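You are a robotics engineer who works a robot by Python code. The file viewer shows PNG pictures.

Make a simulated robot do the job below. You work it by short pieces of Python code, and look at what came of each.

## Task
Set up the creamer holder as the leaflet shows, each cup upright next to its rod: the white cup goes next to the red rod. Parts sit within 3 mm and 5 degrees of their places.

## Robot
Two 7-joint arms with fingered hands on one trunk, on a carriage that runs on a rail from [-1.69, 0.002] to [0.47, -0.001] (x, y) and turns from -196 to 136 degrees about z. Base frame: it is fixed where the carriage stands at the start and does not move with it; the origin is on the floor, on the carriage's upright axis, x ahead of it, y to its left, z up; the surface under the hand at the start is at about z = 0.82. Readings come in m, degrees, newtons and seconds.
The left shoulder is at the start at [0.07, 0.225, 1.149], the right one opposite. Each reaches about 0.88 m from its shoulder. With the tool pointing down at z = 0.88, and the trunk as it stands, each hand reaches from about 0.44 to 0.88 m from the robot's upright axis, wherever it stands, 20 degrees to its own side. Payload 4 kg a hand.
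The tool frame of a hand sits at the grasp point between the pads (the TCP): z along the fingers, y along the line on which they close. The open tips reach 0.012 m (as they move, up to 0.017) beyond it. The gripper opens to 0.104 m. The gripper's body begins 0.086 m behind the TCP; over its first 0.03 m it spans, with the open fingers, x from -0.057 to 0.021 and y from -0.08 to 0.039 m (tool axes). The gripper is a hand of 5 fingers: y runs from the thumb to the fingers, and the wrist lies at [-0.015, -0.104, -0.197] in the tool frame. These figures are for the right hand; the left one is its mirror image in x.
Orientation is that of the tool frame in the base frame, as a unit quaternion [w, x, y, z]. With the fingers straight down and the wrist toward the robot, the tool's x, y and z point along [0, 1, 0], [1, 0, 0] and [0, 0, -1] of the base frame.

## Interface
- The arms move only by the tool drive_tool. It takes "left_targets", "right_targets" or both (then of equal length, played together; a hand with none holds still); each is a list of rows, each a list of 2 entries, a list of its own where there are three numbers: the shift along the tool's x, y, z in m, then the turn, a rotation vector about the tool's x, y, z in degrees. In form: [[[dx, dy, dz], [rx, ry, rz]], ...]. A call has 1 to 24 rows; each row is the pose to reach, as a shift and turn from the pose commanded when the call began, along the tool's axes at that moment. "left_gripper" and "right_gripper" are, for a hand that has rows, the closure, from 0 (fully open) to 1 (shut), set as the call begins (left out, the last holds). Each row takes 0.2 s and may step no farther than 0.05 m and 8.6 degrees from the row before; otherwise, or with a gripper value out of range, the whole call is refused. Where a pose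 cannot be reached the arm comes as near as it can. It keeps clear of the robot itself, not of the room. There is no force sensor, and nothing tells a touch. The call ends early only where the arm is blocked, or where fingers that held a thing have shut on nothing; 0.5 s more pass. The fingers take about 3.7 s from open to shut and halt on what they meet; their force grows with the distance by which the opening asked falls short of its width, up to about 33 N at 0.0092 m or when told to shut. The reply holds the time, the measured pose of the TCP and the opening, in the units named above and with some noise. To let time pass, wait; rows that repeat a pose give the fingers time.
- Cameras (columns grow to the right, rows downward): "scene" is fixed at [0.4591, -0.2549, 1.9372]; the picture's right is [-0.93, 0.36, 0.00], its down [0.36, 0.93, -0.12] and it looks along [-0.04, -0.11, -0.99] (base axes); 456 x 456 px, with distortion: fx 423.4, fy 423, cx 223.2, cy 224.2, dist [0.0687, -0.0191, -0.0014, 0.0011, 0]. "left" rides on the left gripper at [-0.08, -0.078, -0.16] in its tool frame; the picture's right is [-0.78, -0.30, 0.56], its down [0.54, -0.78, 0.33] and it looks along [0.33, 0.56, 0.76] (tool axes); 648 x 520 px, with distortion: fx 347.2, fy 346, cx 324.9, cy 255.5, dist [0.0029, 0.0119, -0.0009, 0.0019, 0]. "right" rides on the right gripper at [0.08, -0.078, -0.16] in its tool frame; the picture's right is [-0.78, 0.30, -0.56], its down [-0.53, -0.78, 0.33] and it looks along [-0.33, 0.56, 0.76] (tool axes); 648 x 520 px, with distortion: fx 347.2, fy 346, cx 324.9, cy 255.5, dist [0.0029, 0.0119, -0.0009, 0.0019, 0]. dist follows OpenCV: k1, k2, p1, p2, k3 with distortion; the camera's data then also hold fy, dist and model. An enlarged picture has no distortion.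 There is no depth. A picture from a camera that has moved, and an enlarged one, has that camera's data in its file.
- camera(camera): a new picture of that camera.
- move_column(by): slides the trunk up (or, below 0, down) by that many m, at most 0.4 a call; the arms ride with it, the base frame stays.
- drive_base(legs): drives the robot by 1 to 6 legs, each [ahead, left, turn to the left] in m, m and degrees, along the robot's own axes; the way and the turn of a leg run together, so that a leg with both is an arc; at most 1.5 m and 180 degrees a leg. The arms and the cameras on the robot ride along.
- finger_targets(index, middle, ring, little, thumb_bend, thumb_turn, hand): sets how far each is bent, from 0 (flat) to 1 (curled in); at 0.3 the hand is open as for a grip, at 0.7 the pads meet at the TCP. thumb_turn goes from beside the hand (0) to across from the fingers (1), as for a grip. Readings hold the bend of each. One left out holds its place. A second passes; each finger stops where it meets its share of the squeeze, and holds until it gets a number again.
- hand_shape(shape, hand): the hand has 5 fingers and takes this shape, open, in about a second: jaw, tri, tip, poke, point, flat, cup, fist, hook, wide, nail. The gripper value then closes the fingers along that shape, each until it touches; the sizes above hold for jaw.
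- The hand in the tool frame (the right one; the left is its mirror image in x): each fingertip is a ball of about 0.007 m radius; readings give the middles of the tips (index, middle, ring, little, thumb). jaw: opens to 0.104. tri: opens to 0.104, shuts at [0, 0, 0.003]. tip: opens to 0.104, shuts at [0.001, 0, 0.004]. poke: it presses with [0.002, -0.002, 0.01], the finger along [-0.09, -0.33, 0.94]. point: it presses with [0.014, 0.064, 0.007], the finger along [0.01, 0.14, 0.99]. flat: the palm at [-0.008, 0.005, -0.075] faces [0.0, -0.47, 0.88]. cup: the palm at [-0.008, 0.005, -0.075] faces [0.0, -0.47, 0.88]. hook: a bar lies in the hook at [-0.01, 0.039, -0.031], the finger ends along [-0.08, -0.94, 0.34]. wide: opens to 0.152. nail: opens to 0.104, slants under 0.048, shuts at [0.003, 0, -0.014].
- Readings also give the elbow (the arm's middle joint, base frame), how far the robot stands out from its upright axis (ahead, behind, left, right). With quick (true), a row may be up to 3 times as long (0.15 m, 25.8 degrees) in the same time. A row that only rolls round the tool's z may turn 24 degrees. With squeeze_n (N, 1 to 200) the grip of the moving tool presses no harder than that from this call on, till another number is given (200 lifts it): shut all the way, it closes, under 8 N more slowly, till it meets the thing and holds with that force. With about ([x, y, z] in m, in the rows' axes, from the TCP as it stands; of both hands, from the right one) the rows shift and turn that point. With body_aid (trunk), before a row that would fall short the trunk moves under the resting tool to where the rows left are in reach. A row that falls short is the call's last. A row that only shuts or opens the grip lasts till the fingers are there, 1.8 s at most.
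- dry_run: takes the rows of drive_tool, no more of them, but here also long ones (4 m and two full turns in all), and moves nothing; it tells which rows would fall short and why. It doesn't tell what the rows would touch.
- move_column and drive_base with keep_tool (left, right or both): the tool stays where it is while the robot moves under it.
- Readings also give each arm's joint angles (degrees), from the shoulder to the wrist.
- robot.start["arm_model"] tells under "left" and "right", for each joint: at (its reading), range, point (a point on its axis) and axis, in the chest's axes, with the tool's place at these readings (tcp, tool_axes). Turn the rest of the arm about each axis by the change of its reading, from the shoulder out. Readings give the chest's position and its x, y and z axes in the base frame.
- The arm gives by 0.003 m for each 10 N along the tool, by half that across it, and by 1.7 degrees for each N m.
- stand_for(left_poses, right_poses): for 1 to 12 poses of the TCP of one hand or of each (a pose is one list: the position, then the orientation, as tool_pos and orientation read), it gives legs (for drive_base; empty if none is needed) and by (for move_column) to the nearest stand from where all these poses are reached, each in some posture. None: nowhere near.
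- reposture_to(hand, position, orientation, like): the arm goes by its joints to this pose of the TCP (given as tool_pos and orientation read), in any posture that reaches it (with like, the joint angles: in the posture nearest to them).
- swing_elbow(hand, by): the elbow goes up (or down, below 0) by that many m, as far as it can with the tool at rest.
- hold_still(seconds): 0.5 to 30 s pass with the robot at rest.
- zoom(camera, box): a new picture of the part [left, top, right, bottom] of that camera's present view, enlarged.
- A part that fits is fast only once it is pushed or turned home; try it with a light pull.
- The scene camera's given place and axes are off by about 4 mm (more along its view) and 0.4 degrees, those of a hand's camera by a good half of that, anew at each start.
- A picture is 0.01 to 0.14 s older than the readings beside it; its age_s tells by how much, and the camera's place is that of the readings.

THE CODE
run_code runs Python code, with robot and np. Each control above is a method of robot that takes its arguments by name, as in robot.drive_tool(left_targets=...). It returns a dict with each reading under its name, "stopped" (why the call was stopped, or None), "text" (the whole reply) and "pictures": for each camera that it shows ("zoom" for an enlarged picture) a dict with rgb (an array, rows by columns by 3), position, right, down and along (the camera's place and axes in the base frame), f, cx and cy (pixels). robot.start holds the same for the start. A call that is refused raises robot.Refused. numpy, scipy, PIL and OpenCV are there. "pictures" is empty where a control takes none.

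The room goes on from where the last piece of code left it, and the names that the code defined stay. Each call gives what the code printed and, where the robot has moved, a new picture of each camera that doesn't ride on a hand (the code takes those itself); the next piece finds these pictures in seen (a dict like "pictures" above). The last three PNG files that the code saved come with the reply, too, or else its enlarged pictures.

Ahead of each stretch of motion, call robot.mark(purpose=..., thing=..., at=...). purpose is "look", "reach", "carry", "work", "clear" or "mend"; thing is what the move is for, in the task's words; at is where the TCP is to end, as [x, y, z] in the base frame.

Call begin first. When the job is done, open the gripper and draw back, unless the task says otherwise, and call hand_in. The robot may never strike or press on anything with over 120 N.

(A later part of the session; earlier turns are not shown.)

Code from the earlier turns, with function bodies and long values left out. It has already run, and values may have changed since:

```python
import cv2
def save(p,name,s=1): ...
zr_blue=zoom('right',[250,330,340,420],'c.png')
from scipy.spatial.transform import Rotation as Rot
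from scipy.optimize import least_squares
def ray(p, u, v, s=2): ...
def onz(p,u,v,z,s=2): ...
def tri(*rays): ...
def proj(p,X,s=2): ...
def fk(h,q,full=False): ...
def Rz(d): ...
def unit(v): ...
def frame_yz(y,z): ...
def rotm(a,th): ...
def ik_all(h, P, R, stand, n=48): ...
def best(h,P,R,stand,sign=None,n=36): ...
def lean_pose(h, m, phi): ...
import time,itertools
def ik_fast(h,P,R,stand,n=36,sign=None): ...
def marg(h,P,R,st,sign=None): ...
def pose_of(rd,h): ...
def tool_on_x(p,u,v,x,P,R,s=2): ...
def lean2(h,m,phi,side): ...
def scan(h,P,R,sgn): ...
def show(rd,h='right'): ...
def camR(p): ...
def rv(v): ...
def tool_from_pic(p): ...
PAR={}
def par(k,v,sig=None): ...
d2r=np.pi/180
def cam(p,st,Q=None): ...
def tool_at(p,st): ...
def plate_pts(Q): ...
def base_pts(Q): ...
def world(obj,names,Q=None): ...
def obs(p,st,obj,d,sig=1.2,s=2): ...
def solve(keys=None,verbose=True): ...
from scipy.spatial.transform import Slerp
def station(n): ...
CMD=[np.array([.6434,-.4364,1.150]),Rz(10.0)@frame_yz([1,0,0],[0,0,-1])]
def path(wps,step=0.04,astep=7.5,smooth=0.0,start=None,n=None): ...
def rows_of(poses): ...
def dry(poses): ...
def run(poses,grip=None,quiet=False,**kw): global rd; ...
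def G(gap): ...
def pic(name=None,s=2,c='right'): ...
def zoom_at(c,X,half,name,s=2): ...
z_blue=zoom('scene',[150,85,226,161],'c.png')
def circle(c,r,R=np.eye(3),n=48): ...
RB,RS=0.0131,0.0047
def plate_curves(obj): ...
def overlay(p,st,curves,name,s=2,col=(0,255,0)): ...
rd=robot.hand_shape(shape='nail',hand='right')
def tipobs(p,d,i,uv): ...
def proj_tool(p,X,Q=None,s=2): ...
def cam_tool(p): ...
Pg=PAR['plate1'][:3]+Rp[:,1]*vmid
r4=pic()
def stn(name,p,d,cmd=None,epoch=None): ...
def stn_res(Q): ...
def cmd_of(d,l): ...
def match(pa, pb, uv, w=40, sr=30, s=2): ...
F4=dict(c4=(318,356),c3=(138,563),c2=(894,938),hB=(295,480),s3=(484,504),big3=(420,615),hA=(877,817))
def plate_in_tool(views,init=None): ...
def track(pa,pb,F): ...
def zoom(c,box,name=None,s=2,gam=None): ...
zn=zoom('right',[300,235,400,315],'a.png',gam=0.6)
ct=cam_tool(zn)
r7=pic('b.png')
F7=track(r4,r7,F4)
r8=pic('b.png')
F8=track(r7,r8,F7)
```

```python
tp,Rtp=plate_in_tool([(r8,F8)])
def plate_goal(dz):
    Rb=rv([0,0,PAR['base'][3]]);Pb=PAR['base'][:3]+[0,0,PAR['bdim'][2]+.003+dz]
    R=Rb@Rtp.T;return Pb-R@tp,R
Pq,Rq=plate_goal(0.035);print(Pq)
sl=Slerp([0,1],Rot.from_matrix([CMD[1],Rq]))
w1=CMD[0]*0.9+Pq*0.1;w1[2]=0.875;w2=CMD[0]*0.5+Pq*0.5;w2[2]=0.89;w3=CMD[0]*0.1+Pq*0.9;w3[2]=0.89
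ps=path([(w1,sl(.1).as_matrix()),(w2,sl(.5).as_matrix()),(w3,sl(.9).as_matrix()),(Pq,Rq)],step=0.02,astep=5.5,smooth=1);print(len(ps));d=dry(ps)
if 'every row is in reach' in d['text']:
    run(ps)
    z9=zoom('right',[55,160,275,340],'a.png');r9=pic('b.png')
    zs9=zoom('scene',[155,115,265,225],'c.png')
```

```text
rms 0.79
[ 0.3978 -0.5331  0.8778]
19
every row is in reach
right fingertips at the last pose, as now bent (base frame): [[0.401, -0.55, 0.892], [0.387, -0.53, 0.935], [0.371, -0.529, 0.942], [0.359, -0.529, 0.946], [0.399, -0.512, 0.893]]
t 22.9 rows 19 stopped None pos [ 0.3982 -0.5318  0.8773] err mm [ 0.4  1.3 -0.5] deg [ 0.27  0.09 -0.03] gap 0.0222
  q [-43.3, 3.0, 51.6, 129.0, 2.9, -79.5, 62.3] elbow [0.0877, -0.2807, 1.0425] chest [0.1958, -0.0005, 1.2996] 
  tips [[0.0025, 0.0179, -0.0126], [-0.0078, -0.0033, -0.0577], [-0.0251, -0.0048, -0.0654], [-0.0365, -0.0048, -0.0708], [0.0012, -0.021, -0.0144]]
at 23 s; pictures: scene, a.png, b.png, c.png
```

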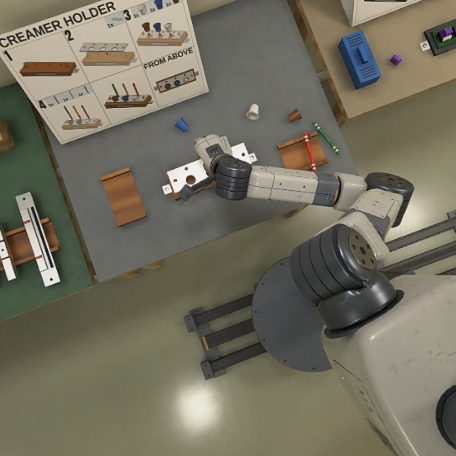

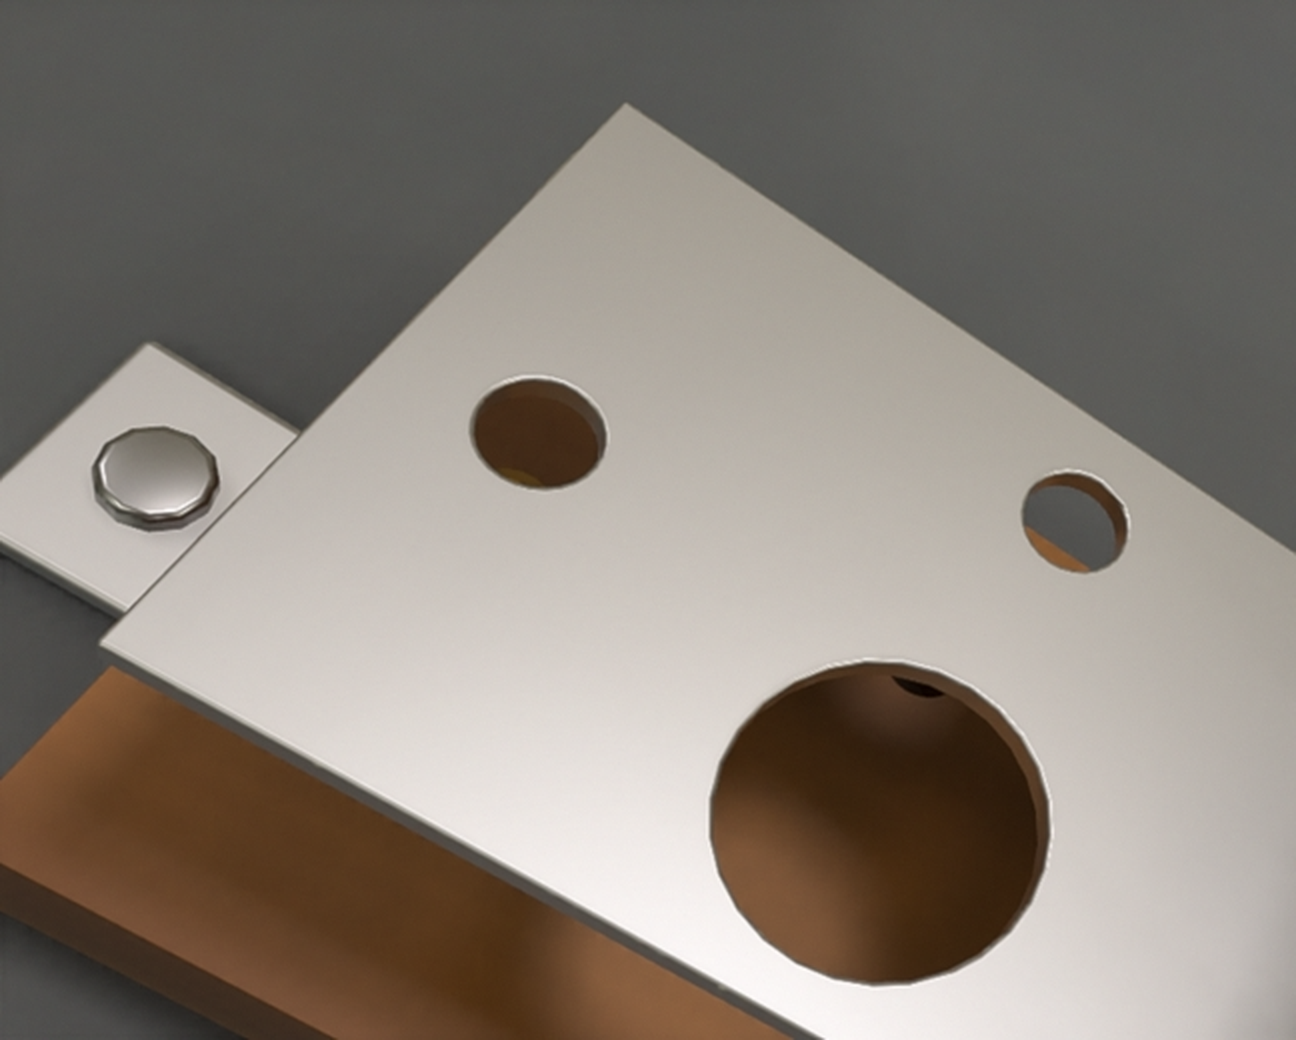

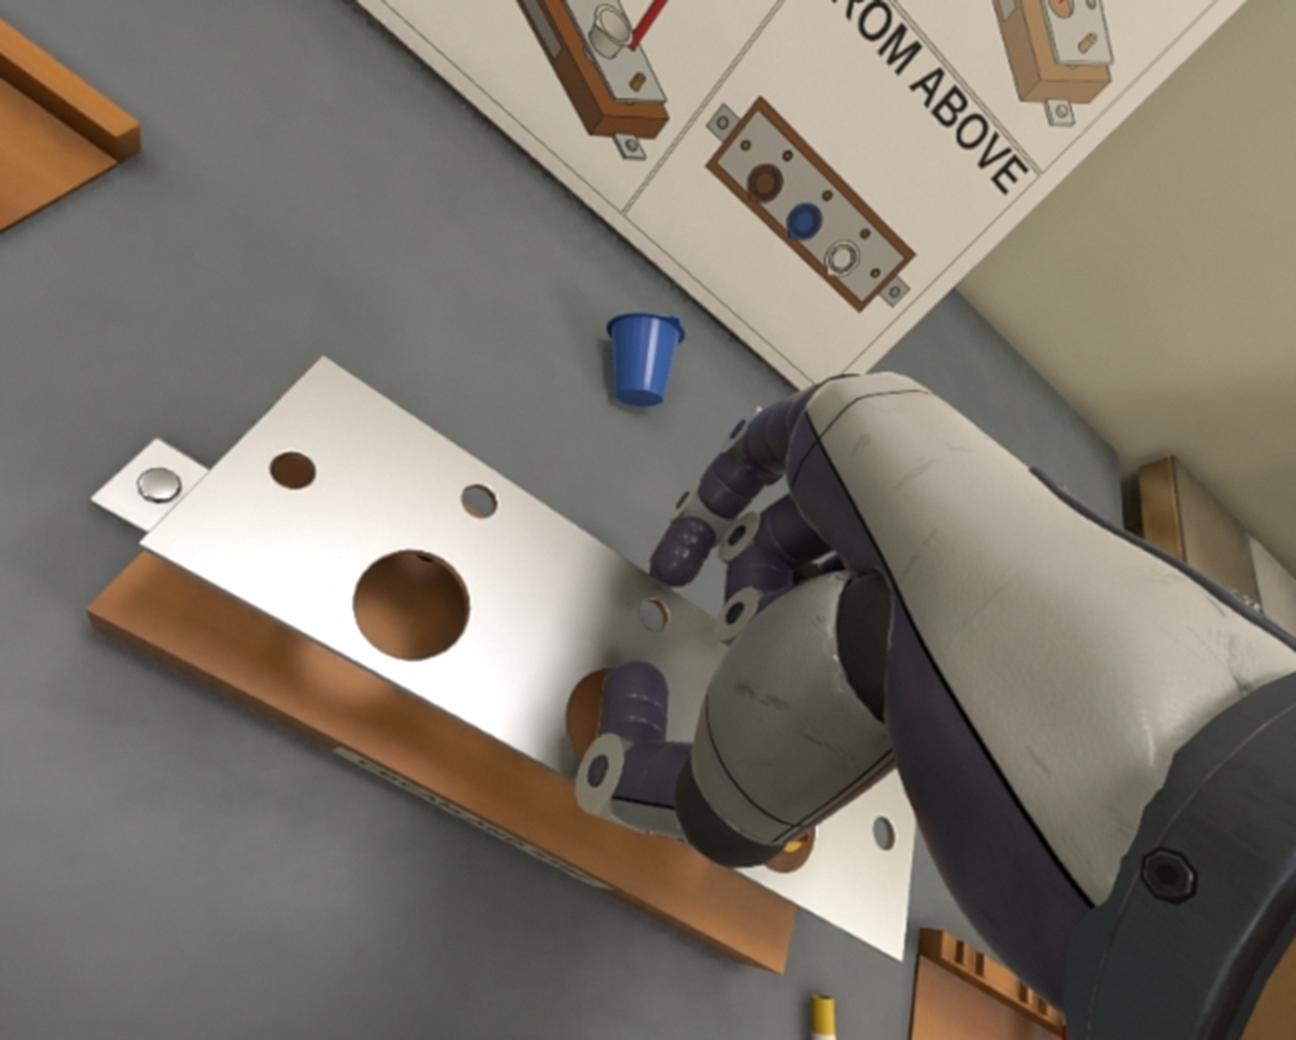

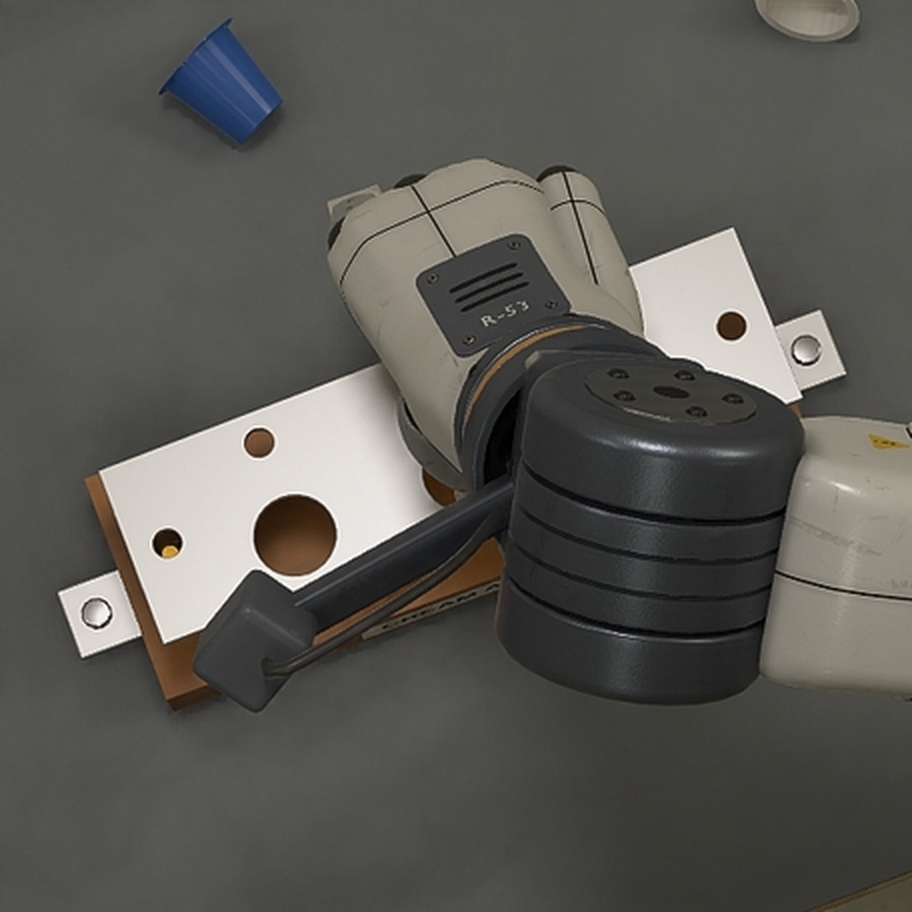

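```python
rd9=rd
z9b=zoom('right',[355,385,505,505],'a.png')
z9c=zoom('right',[270,137,378,224],'b.png')
zs9b=zoom('scene',[200,115,276,191],'c.png')
```

```text
at 23 s; pictures: a.png, b.png, c.png
```

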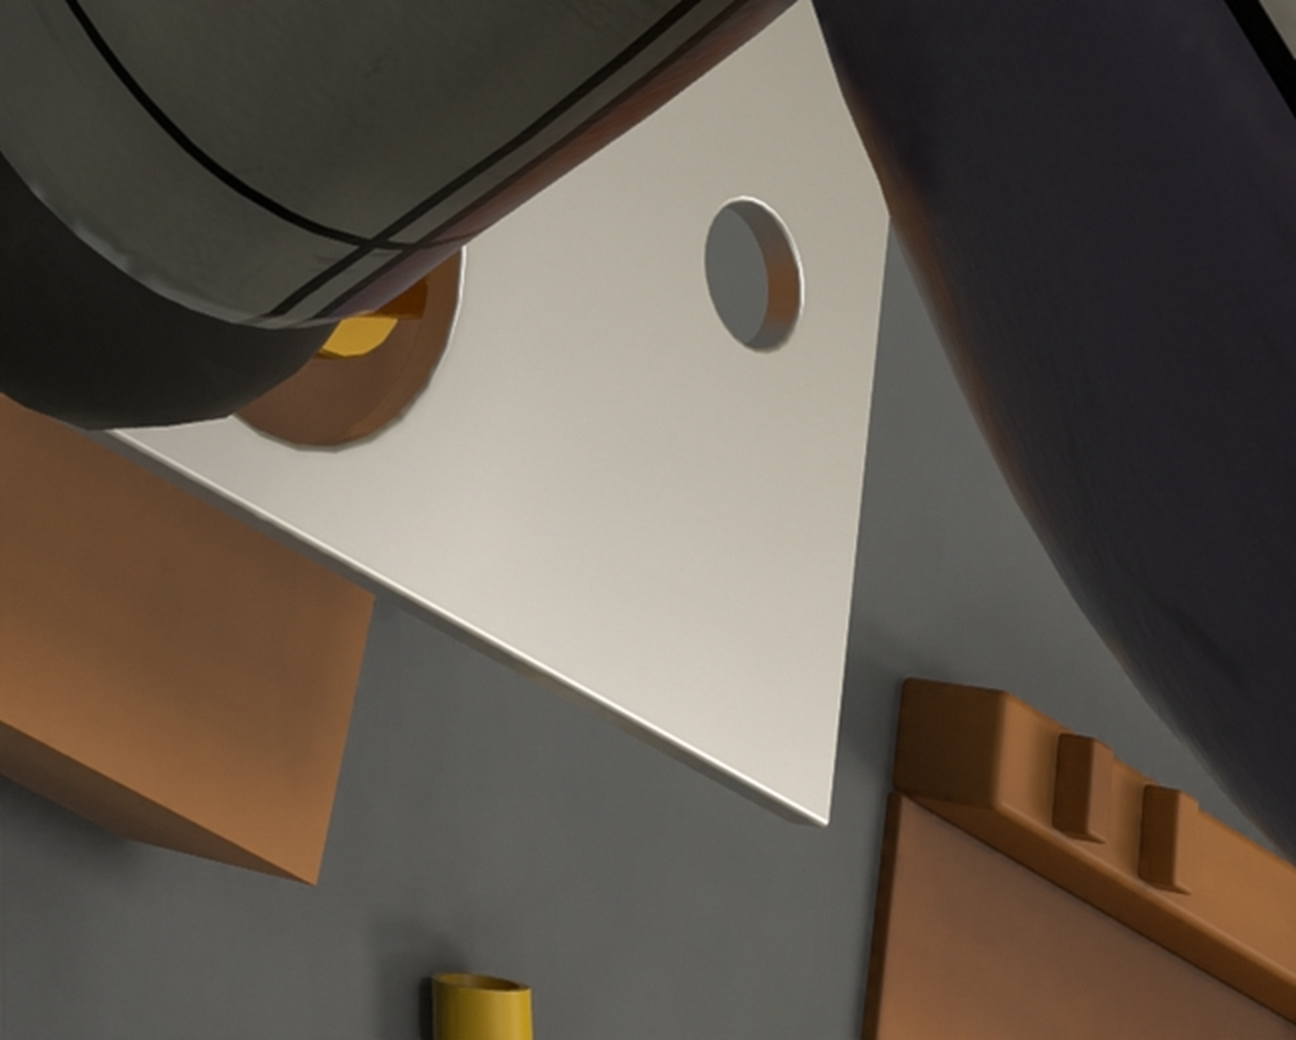

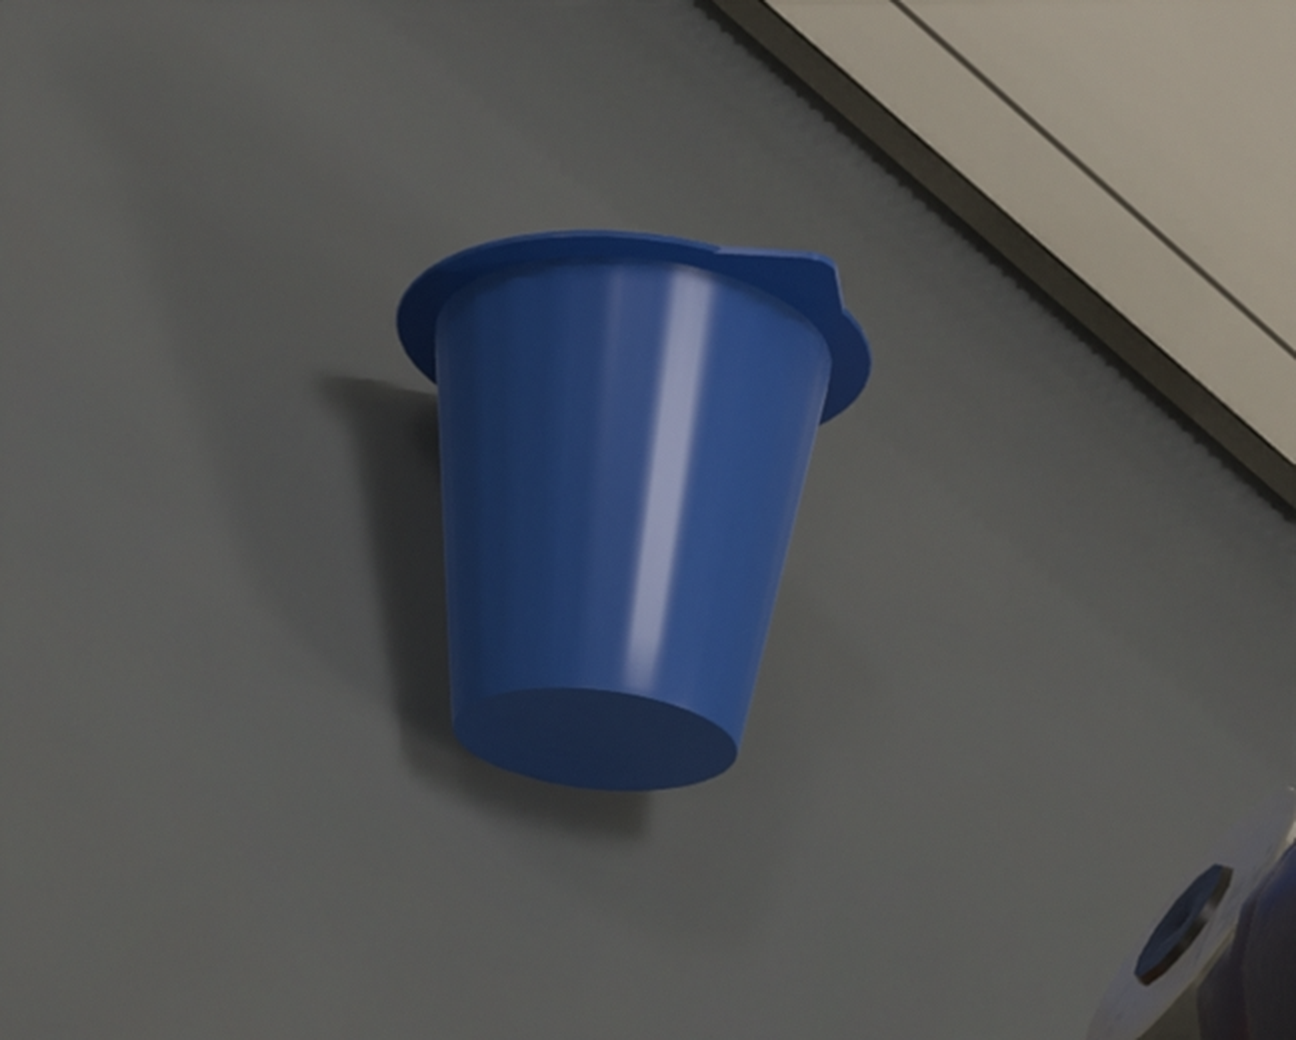

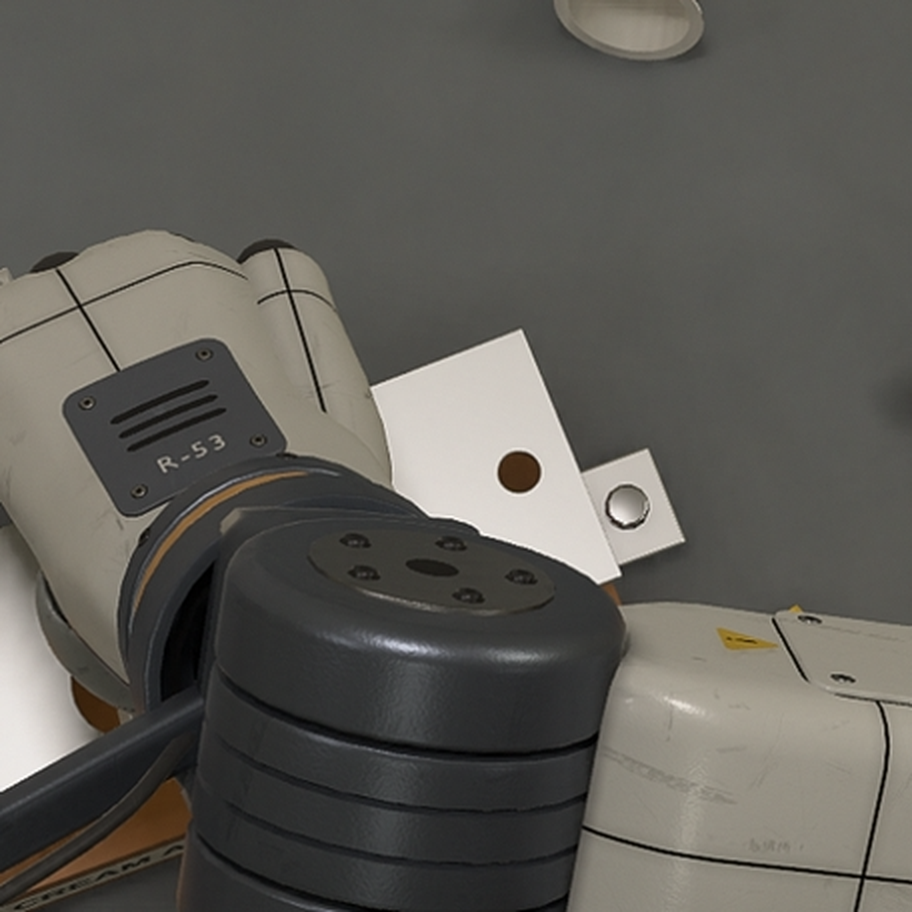

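```python
par('plate2',np.r_[.399,-.517,.888,0,0,0])
stn('9',z9,rd9,tuple(CMD),'a')
obs(z9,'9','plate2',dict(c4=(626,102),c3=(99,643),hB=(540,431),s3=(1076,520),big3=(880,819)),sig=1.5)
obs(z9b,'9','plate2',dict(hA=(755,274),c2=(829,826)),sig=2)
obs(zs9,'scene','plate2',dict(c4=(100,472),c3=(164,643),hB=(167,543),s3=(259,442),big3=(295,534),hA=(732,326),c1=(734,228),c2=(802,398)),sig=.8)
obs(zs9b,'scene','plate2',dict(hA=(519,471),c1=(522,329),c2=(621,576)),sig=1)
obs(z9,'9','base',dict(tab1=(150,340)),sig=3);obs(z9b,'9','base',dict(b3=(317,885)),sig=2);obs(r9,'9','base',dict(tab2=(90,497),b4=(87,609)))
obs(r9,'9','free',dict(tray2=(139,124)),sig=2)
solve()
print(world('plate2',['hA','hB'])-world('base',['pin2','pin1']),np.degrees(PAR['plate2'][3:]))
```

```text
rms [0.5, 1.1, 0.6, 0.6, 0.5, 0.4, 1.3, 0.1, 0.8, 0.9, 0.6, 0.5, 0.3, 0.4, 0.7, 3.4, 2.4, 0.5, 1.0, 0.5, 1.0, 0.7, 1.7, 1.3, 0.7, 0.4, 0.5, 0.3, 0.8, 1.1]
scene [-0.0012  0.0012  0.005  -0.0005 -0.0007 -0.004 ] +- [0.002  0.0024 0.0016 0.0022 0.0018 0.0017]
mount [ 0.      0.0003 -0.0002 -0.0011  0.0037 -0.0014] +- [0.0005 0.0004 0.0007 0.0014 0.0014 0.0017]
pdim [ 0.1036  0.0287  0.0919  0.055   0.0122 -0.019 ] +- [0.0002 0.0001 0.0002 0.0001 0.0001 0.0001]
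base [ 0.3997 -0.5176  0.8422 -0.0012] +- [0.0004 0.0005 0.001  0.0018]
bdim [ 0.1098  0.0379  0.0086  0.0225  0.1313  0.0114 -0.0188] +- [0.0002 0.0001 0.0006 0.0007 0.0002 0.0001 0.0004]
plate0 [ 0.6859 -0.4587  0.8319  0.2231  0.2427  1.6389] +- [0.0004 0.0004 0.0011 0.0041 0.0041 0.0021]
st_0 [ 0.0016  0.0008  0.0003 -0.      0.      0.0005] +- [0.0005 0.0005 0.0005 0.001  0.0009 0.0007]
st_1 [-0.0001 -0.0007  0.0004 -0.0002 -0.0002 -0.0012] +- [0.0004 0.0004 0.0004 0.0009 0.001  0.0008]
pt_tray2 [ 0.5948 -0.607   0.8325] +- [0.0005 0.0006 0.0012]
plate1 [ 0.712  -0.5162  0.8237 -0.0001  0.      1.6214] +- [0.0004 0.0004 0.001  0.0011 0.0011 0.002 ]
st_2 [ 0.0003 -0.0011  0.0003 -0.0002  0.0005  0.0009] +- [0.0004 0.0004 0.0004 0.001  0.001  0.0009]
pt_rA [ 0.5946 -0.4681  0.8325] +- [0.0003 0.0004 0.001 ]
pt_rB [ 0.5949 -0.4776  0.8318] +- [0.0003 0.0004 0.0011]
st_3 [ 0.0005  0.0001 -0.0001 -0.0004 -0.0001  0.0011] +- [0.0003 0.0004 0.0004 0.001  0.001  0.0009]
st_4 [ 0.0012 -0.001   0.0007  0.0001 -0.0001 -0.    ] +- [0.0004 0.0004 0.0004 0.001  0.001  0.0009]
ep_a [ 0.0002  0.0006  0.0001  0.0014 -0.0003 -0.0004] +- [0.0004 0.0004 0.0004 0.0012 0.0012 0.0011]
plate2 [ 0.3989 -0.5168  0.8873  0.0159  0.0305  0.0036] +- [0.0004 0.0005 0.001  0.0064 0.0029 0.0019]
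st_9 [ 0.0007  0.0004 -0.0008  0.0002 -0.0017  0.0002] +- [0.0004 0.0004 0.0004 0.001  0.0012 0.0008]
[[-0.0008  0.0004  0.0254]
 [-0.0009  0.0013  0.0198]] [0.9113 1.7452 0.2079]
at 23 s; pictures: none, as the robot has not moved
```

```python
def move_obj(Po,Ro,Pt,Rt):
    D=Rt@Ro.T;return Pt+D@(CMD[0]-Po),D@CMD[1]
Rb=rv([0,0,PAR['base'][3]])
tg=move_obj(PAR['plate2'][:3],rv(PAR['plate2'][3:]),PAR['base'][:3]+[0,0,.0225+.0055],rv([0.005,-.4*d2r,0])@Rb)
run(path([tg],step=.009))
z10=zoom('right',[55,160,275,340],'a.png');z10b=zoom('right',[355,385,505,505],'b.png');zs10=zoom('scene',[155,115,265,225],'c.png');r10=pic();rd10=rd
```

```text
t 24.0 rows 3 stopped None pos [ 0.3979 -0.5339  0.8615] err mm [-1.   0.1  0.6] deg [-0.18 -0.09 -0.22] gap 0.0222
  q [-42.7, 0.7, 50.7, 126.6, 0.7, -73.8, 63.5] elbow [0.0891, -0.2651, 1.0398] chest [0.1957, -0.0005, 1.2996] 
  tips [[0.0025, 0.0179, -0.0126], [-0.0078, -0.0033, -0.0577], [-0.0251, -0.0048, -0.0654], [-0.0365, -0.0048, -0.0708], [0.0012, -0.021, -0.0144]]
at 24 s; pictures: scene, a.png, b.png, c.png
```

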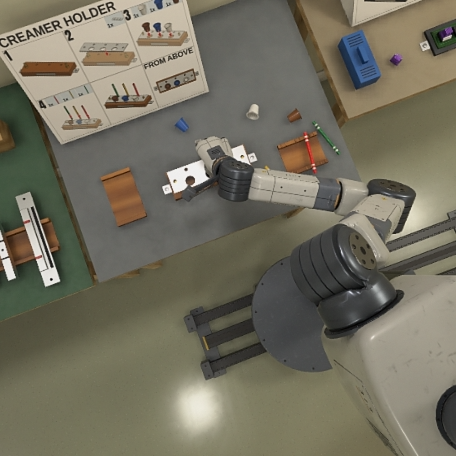

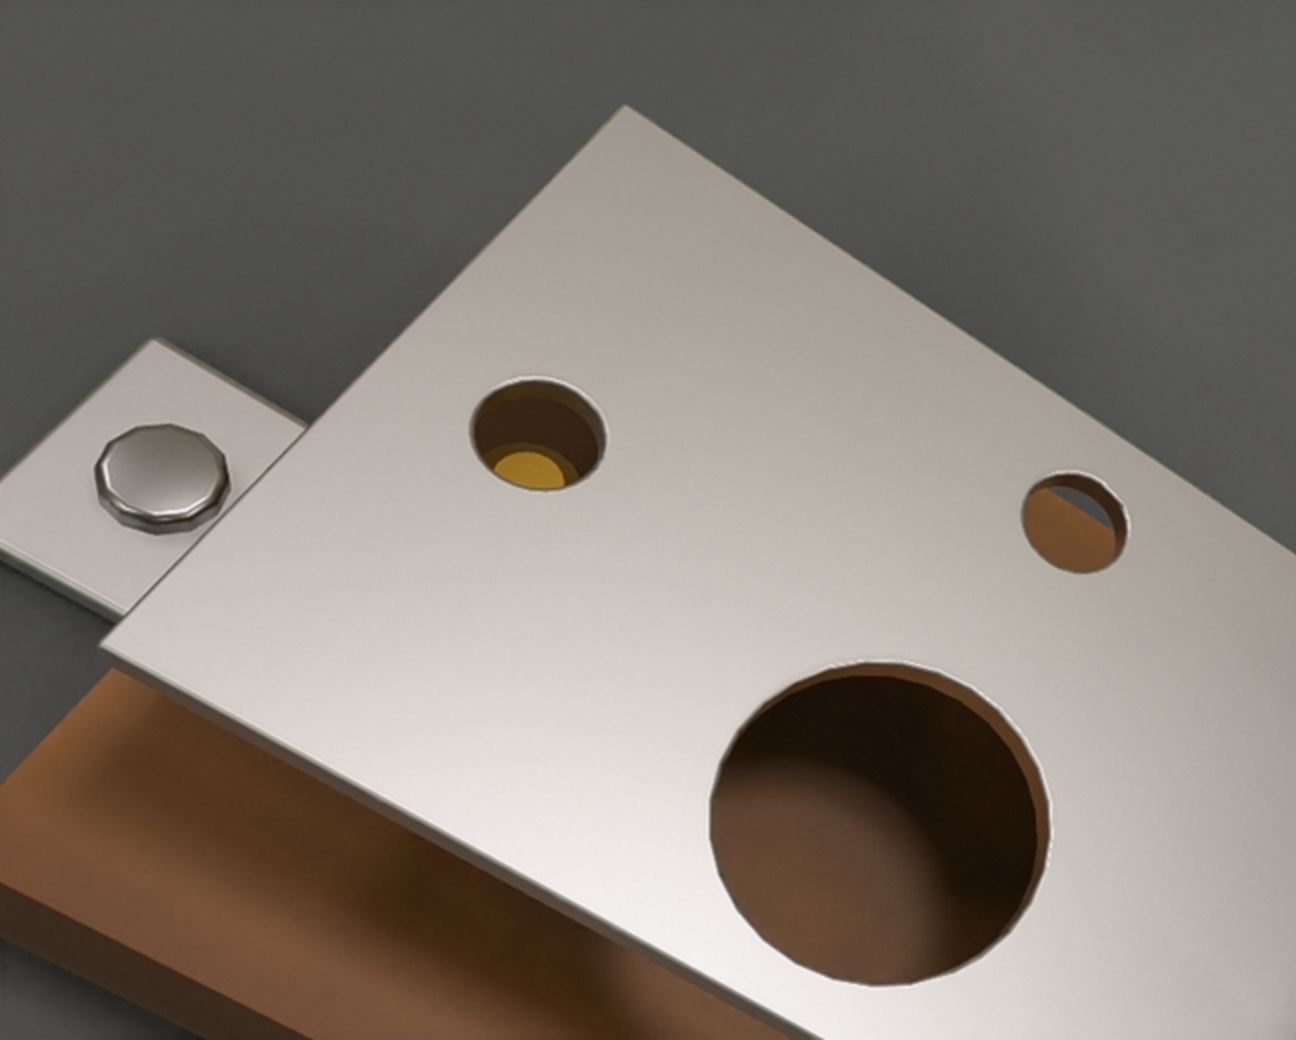

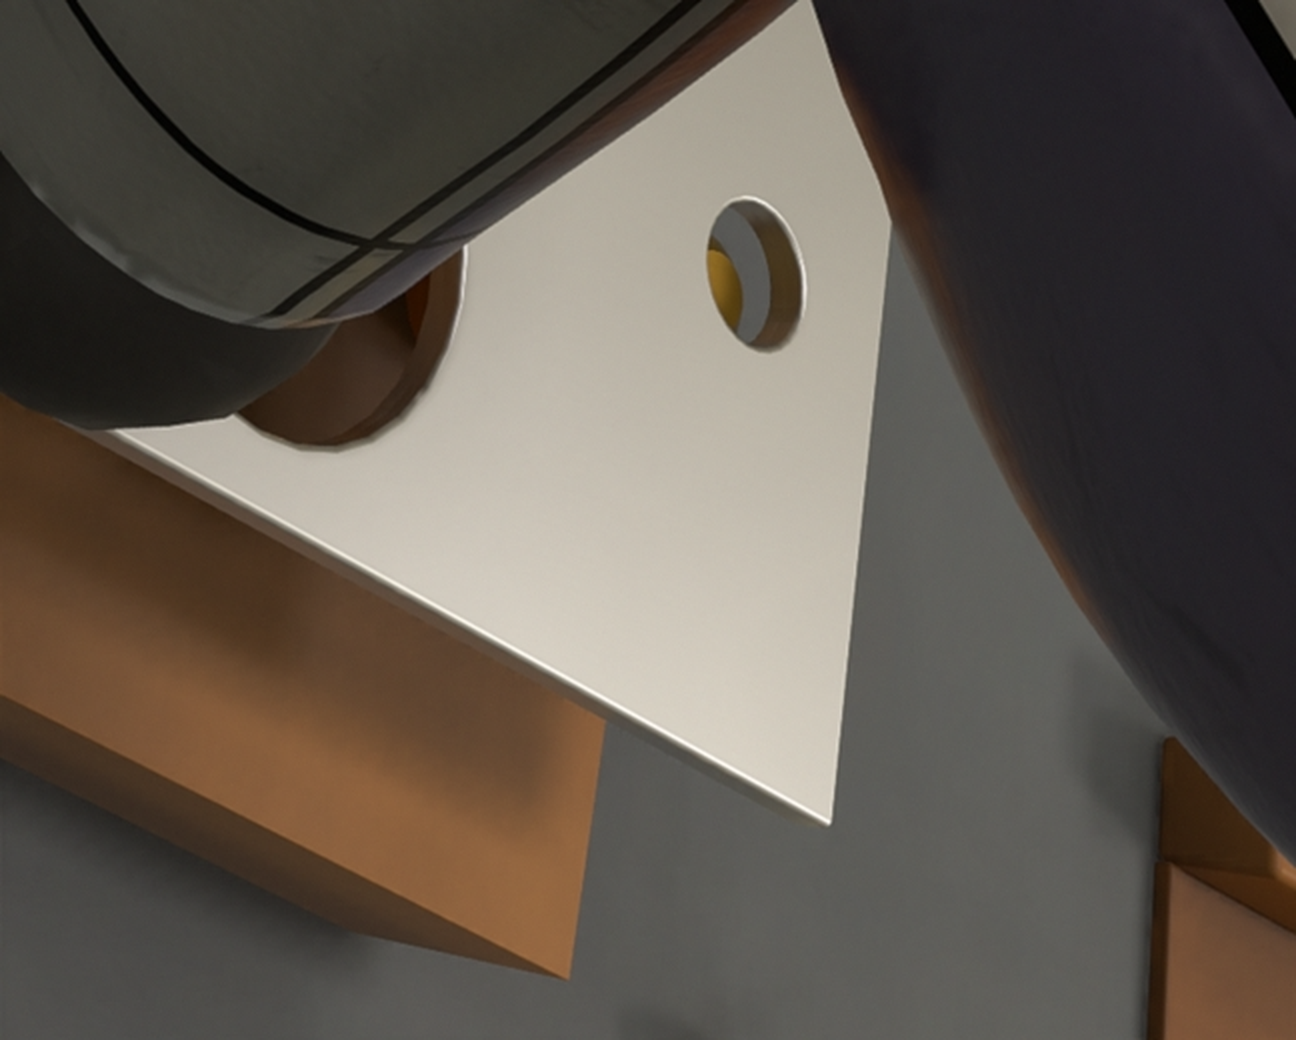

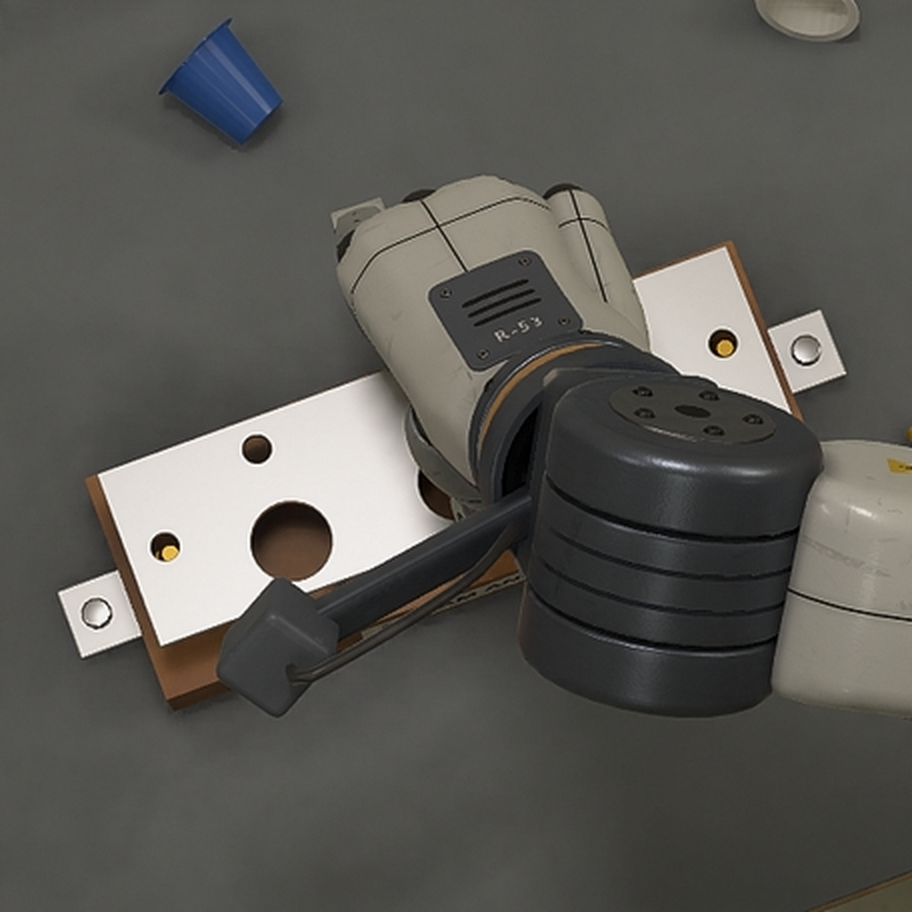

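```python
par('plate3',np.r_[.399,-.517,.87,0,0,0])
stn('10',z10,rd10,tuple(CMD),'a')
obs(z10,'10','plate3',dict(c4=(626,104),c3=(99,645),hB=(539,432),s3=(1076,521),big3=(880,820)),sig=1.5)
obs(z10b,'10','plate3',dict(hA=(757,274),c2=(832,826)),sig=2)
obs(zs10,'scene','plate3',dict(c4=(98,476),c3=(161,646),hB=(165,547),s3=(257,449),big3=(291,540),hA=(722,344),c1=(725,246)),sig=.8)
obs(z10,'10','base',dict(tab1=(154,336),pin1=(529,480)),sig=3);obs(z10b,'10','base',dict(b3=(570,979)),sig=2)
solve(verbose=False);print(PAR['bdim'],PAR['base'])
print(world('plate3',['hA','hB'])-world('base',['pin2','pin1']),np.degrees(PAR['plate3'][3:]))
```

```text
[ 0.1097  0.0379  0.0086  0.0227  0.1313  0.0114 -0.0189] [ 0.3995 -0.5175  0.8427 -0.0015]
[[ 0.0007 -0.0007  0.0043]
 [ 0.0007 -0.0012  0.0058]] [ 0.0039 -0.461  -0.2293]
at 24 s; pictures: none, as the robot has not moved
```

```python
Po,Ro=PAR['plate3'][:3],rv(PAR['plate3'][3:]);Rb=rv([0,0,PAR['base'][3]])
run([move_obj(Po,Ro,PAR['base'][:3]+[0,0,z],Rb) for z in (.0268,.024,.020,.016,.013,.0114)])
z11=zoom('right',[55,160,275,340],'a.png');z11b=zoom('right',[355,385,505,505],'b.png');zs11=zoom('scene',[155,115,265,225],'c.png');r11=pic();rd11=rd
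```

```text
t 25.5 rows 6 stopped None pos [ 0.3978 -0.5323  0.8448] err mm [-0.3  0.8  0.3] deg [ 0.03 -0.08  0.1 ] gap 0.0222
  q [-42.1, 0.1, 49.5, 124.3, -0.6, -71.6, 63.3] elbow [0.0923, -0.2612, 1.0403] chest [0.1955, -0.0004, 1.2996] 
  tips [[0.0025, 0.0179, -0.0126], [-0.0078, -0.0033, -0.0577], [-0.0251, -0.0048, -0.0654], [-0.0365, -0.0048, -0.0708], [0.0023, -0.0208, -0.0148]]
at 26 s; pictures: scene, a.png, b.png, c.png
```

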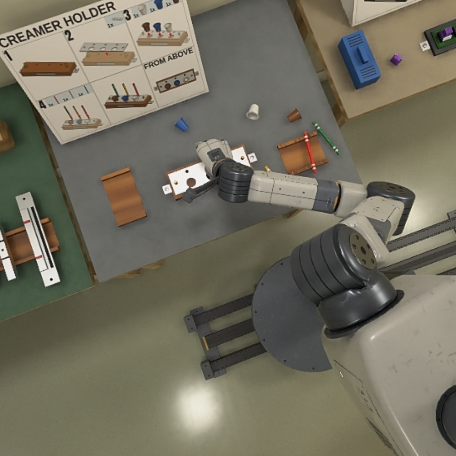

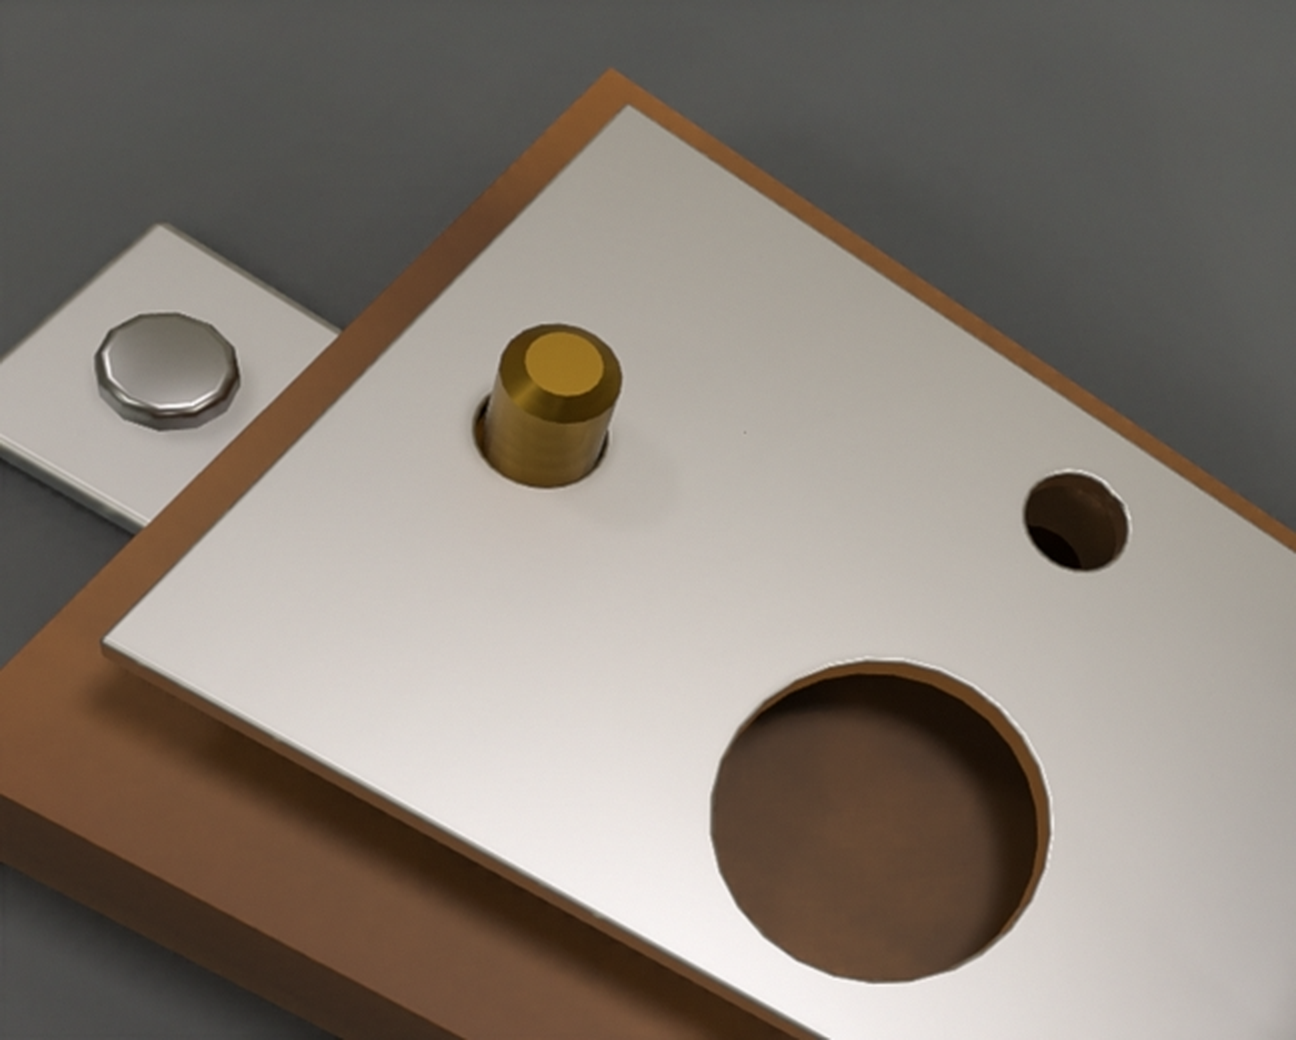

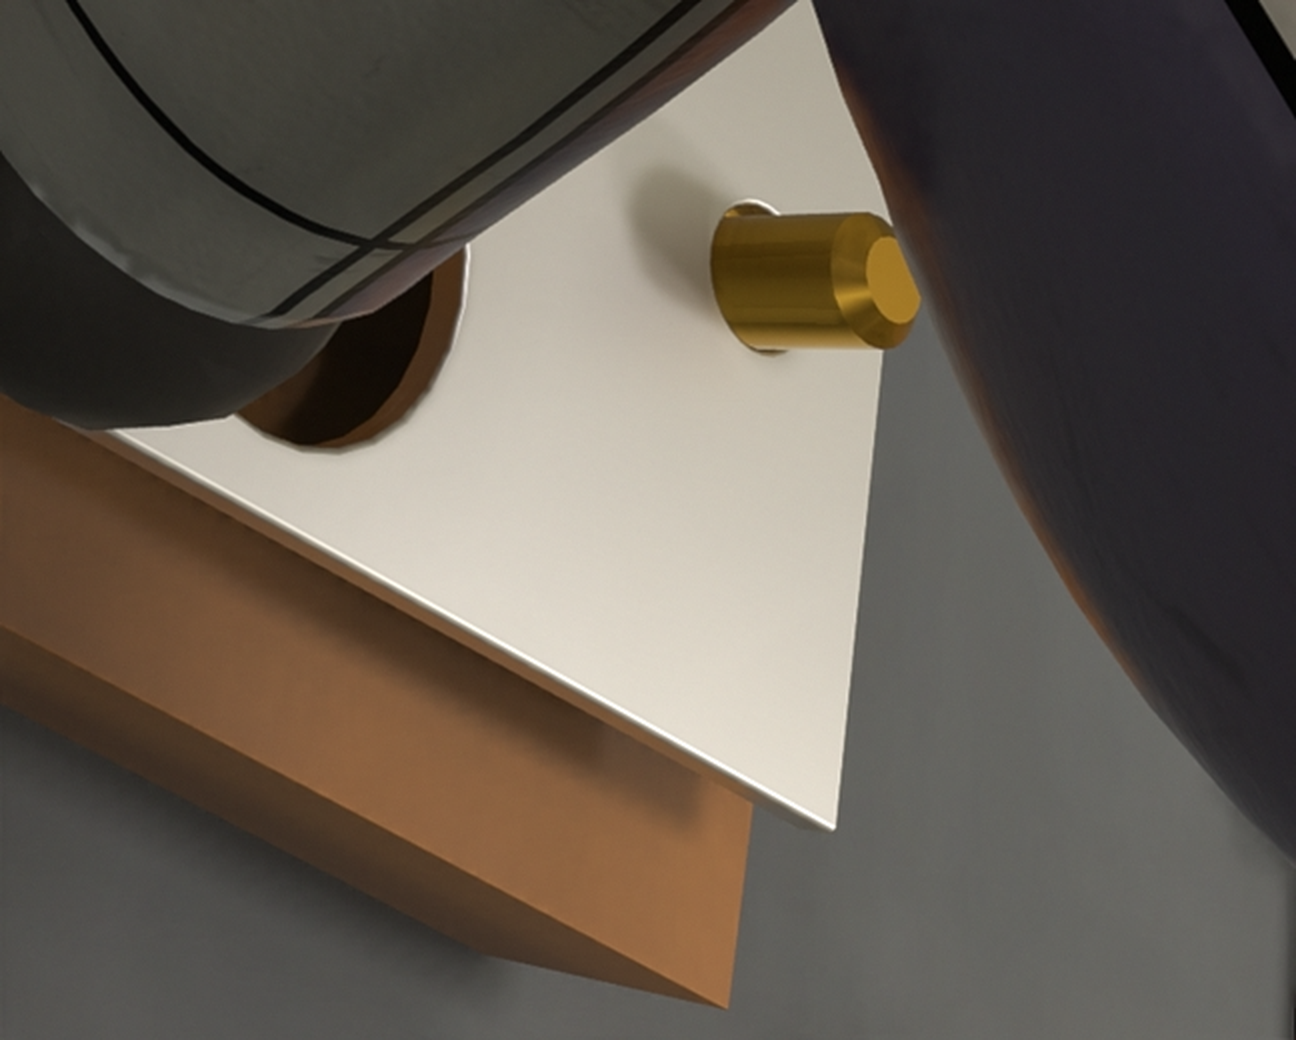

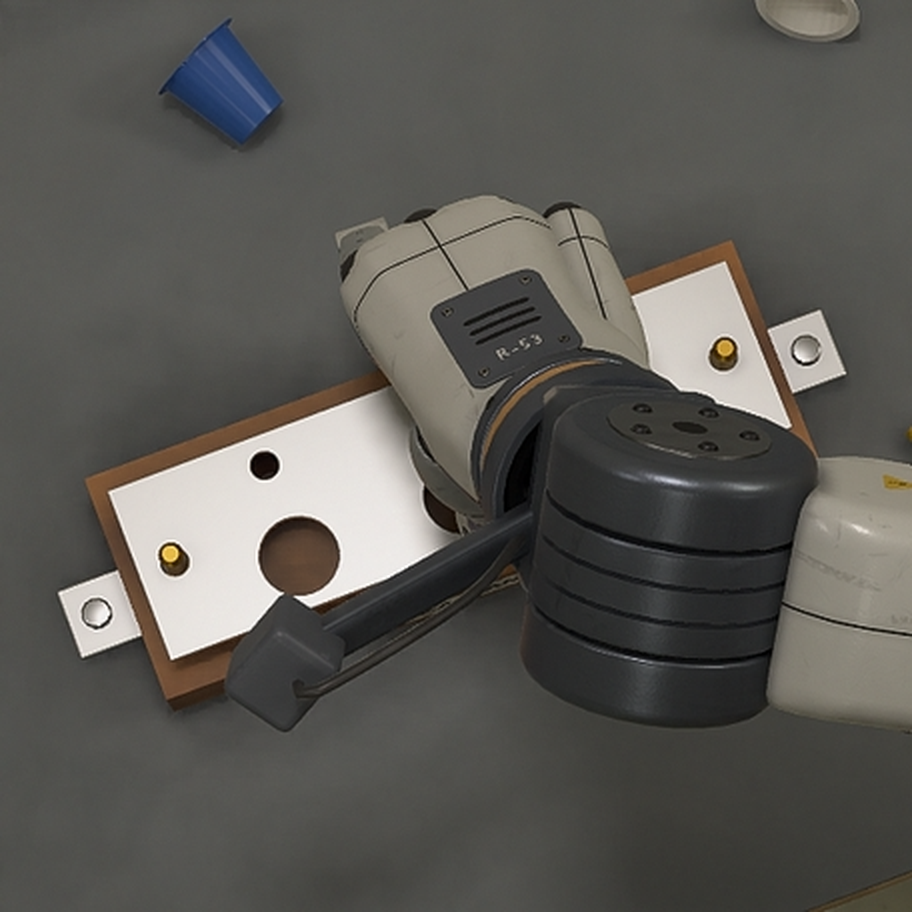

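```python
par('plate4',np.r_[.399,-.517,.854,0,0,0])
stn('11',z11,rd11,tuple(CMD),'a')
obs(z11,'11','plate4',dict(c4=(628,104),c3=(101,643),s3=(1078,520),big3=(881,818)),sig=1.5)
obs(z11b,'11','plate4',dict(c2=(836,830)),sig=2)
obs(zs11,'scene','plate4',dict(c4=(108,492),c3=(171,659),s3=(265,465),big3=(299,555),c1=(725,261)),sig=.8)
obs(z11,'11','base',dict(tab1=(161,221),pin1=(563,364),b1=(612,67)),sig=2);obs(z11b,'11','base',dict(b3=(728,1009),pin2=(893,281)),sig=2)
t=time.time();solve(verbose=False);print(time.time()-t,PAR['bdim'],PAR['base'],PAR['plate4'],PAR['mount'],PAR['scene'],PAR['plate1'],sep='\n')
from scipy.spatial import ConvexHull
from scipy.ndimage import map_coordinates
CD=np.array([.010,.0145,.0175,.031,.0215]) # r bottom, r top, r flange, height, tab tip
def cup_frame(az,el,roll):
    a=np.array([np.cos(el)*np.cos(az),np.cos(el)*np.sin(az),np.sin(el)]);x=np.array([-np.sin(el)*np.cos(az),-np.sin(el)*np.sin(az),np.cos(el)]);R=np.array([x,np.cross(a,x),a]).T
    return R@rv([0,0,roll])
def cup_curves(B,R,D=None,n=48):
    D=CD if D is None else D;T=B+R[:,2]*D[3]
    return [circle(B,D[0],R,n),circle(T-R[:,2]*.0008,D[1],R,n),circle(T-R[:,2]*.0004,D[2],R,n),(T-R[:,2]*.0004+R[:,0]*D[4])[None]]
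def polydist(poly,pts):
    A=poly;Bq=np.roll(poly,-1,0);e=Bq-A;out=[]
    for q in np.atleast_2d(pts):
        t=np.clip(((q-A)*e).sum(1)/((e*e).sum(1)+1e-12),0,1);d=q-(A+t[:,None]*e);n=np.linalg.norm(d,axis=1);i=n.argmin()
        out.append(n[i]*(-1 if cv2.pointPolygonTest(poly.astype(np.float32),(float(q[0]),float(q[1])),False)>0 else 1))
    return np.array(out)
def cup_res(B,R,D,views):
    C=cup_curves(B,R,D,96);r=[]
    for c,o in views:
        U=[np.atleast_2d(proj(c,k)) for k in C];w=o.get('w',1)
        if 'bottom' in o: r.append(w*polydist(U[0],np.array(o['bottom'],float)))
        if 'flange' in o: r.append(w*polydist(U[2],np.array(o['flange'],float)))
        if 'side' in o:
            A=np.vstack(U[:2]);r.append(w*polydist(A[ConvexHull(A).vertices],np.array(o['side'],float)))
        if 'tab' in o: r.append(w*(U[3][0]-o['tab']))
    return np.concatenate(r)
def fit_cup(B,R,views,dims=False,table=None):
    def res(x):
        D=x[6:] if dims else CD;Rr_=R@rv(x[3:6]);r=cup_res(x[:3],Rr_,D,views)
        r=np.r_[r,x[3:6]*2]
        if table:
            C=cup_curves(x[:3],Rr_,D,96);r=np.r_[r,(C[0][:,2].min()-C[2][:,2].min())/.0002,(C[0][:,2].min()-table)/.0004]
        return r
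    o=least_squares(res,np.r_[B,0,0,0,CD] if dims else np.r_[B,0,0,0],x_scale=1e-3,diff_step=None,loss='soft_l1',f_scale=2)
    B2,R2=o.x[:3],R@rv(o.x[3:6]);C=cup_curves(B2,R2,o.x[6:] if dims else CD)
    print('rms %.2f'%np.sqrt(np.mean(o.fun**2)),'B',B2,'axis',R2[:,2],'tab',R2[:,0],'low',C[0][:,2].min().round(4),C[2][:,2].min().round(4),o.x[6:])
    return B2,R2,o.x[6:]
vb_=[(cam(z9c,'9'),dict(bottom=[(453,722),(560,687),(660,700),(738,752),(700,783),(620,791),(520,774)],flange=[(397,320),(420,277),(500,241),(590,231),(680,241),(871,365),(850,407),(415,365)],side=[(438,400),(445,550),(451,690),(818,430),(780,580),(748,710)],tab=(833,259),w=.6)),
(cam(zr_blue,'0'),dict(bottom=[(517,530),(556,530),(536,450),(540,614)],flange=[(753,379),(735,398),(785,430),(797,595)],side=[(580,440),(700,413),(580,618),(700,628)],tab=(811,528))),
(cam(z_blue,'scene'),dict(bottom=[(409,565),(469,503),(440,534)],flange=[(289,492),(395,382)],side=[(320,502),(390,552),(400,408),(455,484)]))]
Bb,Rb_,D=fit_cup(np.array([.416,-.649,.831]),cup_frame(np.radians(-64),.23,0),vb_,dims=True)
```

```text
3.477801561355591
[ 0.1097  0.038   0.0085  0.0228  0.1313  0.0114 -0.0189]
[ 0.3995 -0.5176  0.8425 -0.0017]
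[ 0.3996 -0.5175  0.8545 -0.0059  0.0057  0.0014]
[-0.0001  0.0001 -0.0003 -0.0017  0.0037 -0.0014]
[-0.0014  0.0016  0.0045 -0.0001 -0.0003 -0.0037]
[ 0.7118 -0.5162  0.8238 -0.0001  0.0001  1.6211]
rms 1.26 B [ 0.4157 -0.6495  0.8297] axis [ 0.4278 -0.8732  0.2336] tab [-0.2078  0.1565  0.9656] low 0.82 0.82 [0.01   0.0143 0.0171 0.0302 0.0215]
at 26 s; pictures: none, as the robot has not moved
```

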